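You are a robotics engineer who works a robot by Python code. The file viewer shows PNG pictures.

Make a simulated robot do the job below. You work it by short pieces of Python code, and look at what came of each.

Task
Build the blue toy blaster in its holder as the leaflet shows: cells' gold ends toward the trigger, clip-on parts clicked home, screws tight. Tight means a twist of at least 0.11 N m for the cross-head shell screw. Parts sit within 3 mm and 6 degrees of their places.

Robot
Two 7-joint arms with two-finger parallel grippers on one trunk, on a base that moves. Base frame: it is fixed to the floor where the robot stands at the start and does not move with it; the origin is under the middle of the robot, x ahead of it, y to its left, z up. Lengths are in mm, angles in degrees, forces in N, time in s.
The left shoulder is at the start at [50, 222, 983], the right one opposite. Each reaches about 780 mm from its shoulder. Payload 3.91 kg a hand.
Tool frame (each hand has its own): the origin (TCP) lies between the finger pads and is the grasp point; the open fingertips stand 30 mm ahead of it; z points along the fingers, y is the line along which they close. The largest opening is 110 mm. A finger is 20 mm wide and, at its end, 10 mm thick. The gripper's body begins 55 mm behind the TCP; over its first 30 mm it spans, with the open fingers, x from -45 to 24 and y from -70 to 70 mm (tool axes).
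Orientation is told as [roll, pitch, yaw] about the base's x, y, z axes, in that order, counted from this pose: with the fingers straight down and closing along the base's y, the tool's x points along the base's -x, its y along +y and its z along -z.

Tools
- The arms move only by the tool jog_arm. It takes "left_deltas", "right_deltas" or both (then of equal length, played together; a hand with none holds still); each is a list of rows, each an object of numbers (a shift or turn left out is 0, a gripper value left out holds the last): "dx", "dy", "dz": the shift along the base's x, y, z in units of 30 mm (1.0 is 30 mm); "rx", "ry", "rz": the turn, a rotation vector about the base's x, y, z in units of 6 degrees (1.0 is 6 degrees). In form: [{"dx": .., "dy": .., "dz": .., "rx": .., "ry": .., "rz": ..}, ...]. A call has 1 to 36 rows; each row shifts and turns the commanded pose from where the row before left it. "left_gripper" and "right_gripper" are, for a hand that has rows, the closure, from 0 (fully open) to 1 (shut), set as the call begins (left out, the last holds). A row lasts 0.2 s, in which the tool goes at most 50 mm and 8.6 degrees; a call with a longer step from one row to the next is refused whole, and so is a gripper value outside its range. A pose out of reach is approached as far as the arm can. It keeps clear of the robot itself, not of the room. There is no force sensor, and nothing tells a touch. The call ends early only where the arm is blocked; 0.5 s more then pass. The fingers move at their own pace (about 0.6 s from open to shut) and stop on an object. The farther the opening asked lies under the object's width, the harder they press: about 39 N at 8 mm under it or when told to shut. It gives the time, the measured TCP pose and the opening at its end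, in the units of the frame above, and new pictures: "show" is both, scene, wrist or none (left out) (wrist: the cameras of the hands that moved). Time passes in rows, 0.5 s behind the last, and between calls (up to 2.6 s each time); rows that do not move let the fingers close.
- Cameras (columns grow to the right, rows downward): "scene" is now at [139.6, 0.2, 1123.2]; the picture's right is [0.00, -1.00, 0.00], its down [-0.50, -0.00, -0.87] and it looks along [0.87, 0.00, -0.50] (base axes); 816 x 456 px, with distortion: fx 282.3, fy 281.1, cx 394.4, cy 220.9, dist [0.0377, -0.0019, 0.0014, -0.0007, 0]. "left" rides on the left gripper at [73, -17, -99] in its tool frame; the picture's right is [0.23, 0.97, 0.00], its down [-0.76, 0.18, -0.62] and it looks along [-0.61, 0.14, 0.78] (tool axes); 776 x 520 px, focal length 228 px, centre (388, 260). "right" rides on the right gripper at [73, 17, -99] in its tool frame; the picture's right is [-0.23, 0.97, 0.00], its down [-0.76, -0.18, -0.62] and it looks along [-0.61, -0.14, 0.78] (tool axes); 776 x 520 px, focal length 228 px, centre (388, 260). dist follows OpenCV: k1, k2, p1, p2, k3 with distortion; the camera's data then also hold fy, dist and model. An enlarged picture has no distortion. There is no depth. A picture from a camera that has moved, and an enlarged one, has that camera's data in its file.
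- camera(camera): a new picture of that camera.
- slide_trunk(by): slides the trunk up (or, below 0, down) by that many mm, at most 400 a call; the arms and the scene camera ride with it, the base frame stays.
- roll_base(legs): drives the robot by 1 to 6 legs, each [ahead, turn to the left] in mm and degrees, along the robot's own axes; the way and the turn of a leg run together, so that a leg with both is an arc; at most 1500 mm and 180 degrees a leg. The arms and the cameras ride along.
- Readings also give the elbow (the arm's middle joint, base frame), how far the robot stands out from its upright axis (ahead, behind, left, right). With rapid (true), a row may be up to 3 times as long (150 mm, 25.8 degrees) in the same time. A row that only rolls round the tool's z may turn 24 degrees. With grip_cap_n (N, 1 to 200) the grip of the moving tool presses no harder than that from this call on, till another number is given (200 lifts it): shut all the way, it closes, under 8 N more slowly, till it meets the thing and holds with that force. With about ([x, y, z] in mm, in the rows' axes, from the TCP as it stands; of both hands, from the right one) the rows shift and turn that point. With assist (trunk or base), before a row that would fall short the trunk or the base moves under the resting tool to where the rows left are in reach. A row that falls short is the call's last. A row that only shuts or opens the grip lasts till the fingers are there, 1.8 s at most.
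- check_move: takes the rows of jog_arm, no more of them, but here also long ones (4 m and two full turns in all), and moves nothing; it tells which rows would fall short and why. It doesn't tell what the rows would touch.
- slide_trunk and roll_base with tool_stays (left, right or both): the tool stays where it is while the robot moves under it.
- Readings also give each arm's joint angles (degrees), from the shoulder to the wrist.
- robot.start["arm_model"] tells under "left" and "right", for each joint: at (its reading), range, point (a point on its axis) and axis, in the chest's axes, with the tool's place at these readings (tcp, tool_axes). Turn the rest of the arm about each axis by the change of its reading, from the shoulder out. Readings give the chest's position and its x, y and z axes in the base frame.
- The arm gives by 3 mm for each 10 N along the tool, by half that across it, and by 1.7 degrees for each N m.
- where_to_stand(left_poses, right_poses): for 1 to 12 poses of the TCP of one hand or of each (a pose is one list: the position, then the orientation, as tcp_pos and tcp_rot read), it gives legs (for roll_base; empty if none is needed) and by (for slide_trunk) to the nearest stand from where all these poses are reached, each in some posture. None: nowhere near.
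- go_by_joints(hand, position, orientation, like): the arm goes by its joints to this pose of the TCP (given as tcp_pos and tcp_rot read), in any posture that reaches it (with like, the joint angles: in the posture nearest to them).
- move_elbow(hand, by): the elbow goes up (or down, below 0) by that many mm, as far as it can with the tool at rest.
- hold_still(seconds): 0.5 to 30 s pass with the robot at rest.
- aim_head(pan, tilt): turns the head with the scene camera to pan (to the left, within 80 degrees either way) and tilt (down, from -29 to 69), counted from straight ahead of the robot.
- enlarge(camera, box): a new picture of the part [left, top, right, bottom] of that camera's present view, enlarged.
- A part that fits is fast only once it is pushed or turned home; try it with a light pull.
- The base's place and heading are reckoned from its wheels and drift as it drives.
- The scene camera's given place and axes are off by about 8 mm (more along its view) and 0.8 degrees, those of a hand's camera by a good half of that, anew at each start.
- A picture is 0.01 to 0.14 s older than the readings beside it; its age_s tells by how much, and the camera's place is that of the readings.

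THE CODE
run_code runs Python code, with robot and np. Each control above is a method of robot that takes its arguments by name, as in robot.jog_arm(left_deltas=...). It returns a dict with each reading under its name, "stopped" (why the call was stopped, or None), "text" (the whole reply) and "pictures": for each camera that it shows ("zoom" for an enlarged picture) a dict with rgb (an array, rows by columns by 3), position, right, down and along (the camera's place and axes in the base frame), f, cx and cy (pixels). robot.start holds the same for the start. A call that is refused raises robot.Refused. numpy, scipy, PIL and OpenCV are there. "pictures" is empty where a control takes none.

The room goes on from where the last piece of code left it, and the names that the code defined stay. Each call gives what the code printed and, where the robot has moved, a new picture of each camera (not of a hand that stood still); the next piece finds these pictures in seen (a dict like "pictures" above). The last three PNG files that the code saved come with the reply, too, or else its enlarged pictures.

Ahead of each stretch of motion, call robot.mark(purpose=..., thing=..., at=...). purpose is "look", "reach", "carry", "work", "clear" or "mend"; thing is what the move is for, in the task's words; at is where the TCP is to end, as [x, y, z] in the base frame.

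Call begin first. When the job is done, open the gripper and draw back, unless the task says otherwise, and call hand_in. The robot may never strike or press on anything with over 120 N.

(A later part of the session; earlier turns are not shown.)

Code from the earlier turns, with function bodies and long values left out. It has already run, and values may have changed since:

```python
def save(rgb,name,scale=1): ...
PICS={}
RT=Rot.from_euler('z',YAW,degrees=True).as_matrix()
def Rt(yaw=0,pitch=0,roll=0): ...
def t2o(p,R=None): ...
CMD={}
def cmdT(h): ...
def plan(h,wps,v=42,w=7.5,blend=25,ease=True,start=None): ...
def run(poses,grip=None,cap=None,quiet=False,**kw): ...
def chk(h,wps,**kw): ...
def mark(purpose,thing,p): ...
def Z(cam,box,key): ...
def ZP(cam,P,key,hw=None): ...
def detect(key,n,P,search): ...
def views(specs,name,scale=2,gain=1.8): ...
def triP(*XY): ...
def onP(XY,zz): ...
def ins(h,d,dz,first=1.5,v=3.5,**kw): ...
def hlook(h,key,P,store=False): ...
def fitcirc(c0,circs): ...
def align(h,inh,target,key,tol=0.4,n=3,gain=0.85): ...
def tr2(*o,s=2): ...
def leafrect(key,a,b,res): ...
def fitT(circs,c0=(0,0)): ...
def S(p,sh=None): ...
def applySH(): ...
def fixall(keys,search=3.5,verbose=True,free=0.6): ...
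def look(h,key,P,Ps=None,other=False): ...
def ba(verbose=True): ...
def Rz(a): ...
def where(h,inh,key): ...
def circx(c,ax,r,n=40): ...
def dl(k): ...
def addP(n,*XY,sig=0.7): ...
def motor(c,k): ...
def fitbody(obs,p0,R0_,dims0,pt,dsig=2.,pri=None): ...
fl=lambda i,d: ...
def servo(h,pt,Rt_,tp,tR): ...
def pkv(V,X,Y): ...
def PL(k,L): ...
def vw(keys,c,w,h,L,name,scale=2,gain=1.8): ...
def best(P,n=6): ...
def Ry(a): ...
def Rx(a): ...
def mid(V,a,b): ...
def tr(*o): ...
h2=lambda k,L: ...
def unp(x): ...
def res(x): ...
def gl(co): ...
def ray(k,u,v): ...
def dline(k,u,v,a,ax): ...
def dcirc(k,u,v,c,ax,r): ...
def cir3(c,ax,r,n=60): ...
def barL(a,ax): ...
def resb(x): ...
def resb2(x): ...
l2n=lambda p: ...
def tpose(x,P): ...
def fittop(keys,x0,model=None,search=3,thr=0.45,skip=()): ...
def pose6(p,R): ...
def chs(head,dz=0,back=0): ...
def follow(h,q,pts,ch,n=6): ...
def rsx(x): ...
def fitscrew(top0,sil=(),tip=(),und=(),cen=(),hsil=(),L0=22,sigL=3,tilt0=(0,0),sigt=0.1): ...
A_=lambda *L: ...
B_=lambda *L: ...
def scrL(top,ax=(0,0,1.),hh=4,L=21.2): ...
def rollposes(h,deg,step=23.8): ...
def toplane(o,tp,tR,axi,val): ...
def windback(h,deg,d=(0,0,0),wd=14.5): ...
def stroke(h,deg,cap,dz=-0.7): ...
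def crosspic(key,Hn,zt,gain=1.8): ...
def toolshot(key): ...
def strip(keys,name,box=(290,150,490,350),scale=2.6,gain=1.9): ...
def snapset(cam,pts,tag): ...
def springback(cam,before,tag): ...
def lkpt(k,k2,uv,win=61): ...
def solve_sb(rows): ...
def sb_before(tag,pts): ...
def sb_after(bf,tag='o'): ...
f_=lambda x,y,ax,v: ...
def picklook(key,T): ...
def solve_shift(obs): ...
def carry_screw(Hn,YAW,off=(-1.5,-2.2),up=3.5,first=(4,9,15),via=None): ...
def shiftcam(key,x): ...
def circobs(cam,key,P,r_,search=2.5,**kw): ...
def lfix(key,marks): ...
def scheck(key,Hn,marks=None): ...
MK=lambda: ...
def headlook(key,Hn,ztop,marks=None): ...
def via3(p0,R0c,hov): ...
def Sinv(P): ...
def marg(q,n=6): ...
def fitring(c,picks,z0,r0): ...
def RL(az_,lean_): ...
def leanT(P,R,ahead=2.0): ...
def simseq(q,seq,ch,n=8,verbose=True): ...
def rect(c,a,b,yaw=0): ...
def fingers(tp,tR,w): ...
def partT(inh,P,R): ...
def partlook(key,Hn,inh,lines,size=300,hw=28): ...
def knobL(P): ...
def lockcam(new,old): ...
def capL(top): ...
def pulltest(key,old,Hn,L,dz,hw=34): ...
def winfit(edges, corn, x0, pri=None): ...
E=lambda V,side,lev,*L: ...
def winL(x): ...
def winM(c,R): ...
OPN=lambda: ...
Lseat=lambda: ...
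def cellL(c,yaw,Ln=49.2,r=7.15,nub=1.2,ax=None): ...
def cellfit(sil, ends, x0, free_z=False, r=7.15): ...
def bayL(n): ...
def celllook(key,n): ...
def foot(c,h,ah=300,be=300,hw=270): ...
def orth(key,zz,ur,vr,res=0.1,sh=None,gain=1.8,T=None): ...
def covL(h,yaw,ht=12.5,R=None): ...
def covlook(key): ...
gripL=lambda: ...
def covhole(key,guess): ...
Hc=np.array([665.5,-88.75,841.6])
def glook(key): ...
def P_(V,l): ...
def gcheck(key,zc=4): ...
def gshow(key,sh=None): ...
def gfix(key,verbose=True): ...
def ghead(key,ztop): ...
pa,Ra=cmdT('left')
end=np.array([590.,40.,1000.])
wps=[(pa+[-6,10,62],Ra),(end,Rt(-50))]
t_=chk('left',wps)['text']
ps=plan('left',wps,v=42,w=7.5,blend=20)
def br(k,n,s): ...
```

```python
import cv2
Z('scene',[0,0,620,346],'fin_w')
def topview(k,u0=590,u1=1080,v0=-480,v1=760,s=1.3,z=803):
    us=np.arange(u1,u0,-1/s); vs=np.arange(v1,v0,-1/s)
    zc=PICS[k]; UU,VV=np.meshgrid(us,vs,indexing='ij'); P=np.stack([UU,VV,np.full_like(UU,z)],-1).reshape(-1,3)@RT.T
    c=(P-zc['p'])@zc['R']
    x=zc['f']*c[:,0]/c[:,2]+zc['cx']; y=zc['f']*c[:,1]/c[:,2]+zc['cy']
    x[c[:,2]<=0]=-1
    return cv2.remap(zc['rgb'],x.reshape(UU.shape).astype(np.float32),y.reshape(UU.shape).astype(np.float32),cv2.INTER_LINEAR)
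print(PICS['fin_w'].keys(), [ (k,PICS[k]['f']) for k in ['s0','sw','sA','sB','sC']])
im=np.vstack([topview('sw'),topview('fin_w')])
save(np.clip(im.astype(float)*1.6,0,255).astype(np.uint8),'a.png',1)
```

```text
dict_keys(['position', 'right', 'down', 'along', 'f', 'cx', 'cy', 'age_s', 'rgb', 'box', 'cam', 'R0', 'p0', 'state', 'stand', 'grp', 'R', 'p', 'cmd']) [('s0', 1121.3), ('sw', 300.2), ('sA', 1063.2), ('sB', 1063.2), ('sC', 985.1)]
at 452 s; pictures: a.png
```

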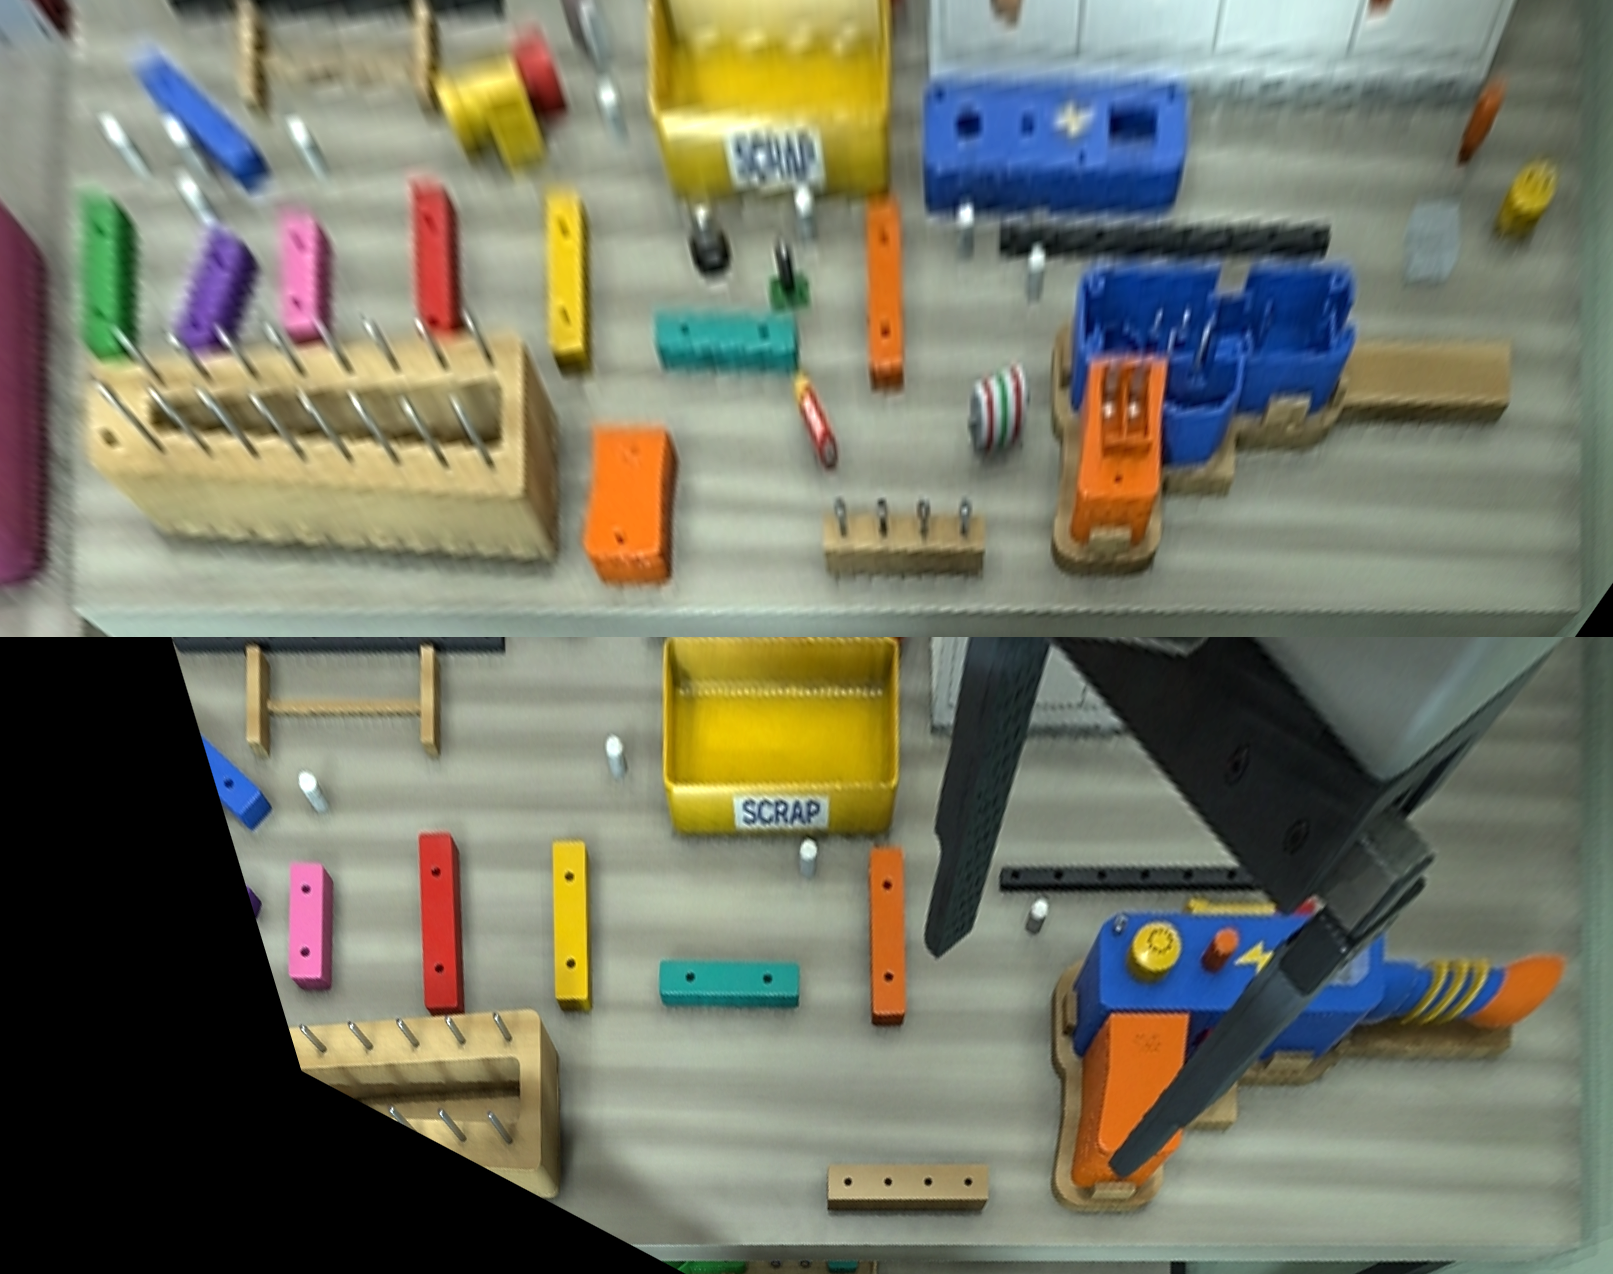

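Request:
hand_in()

```text
Handed in.
```

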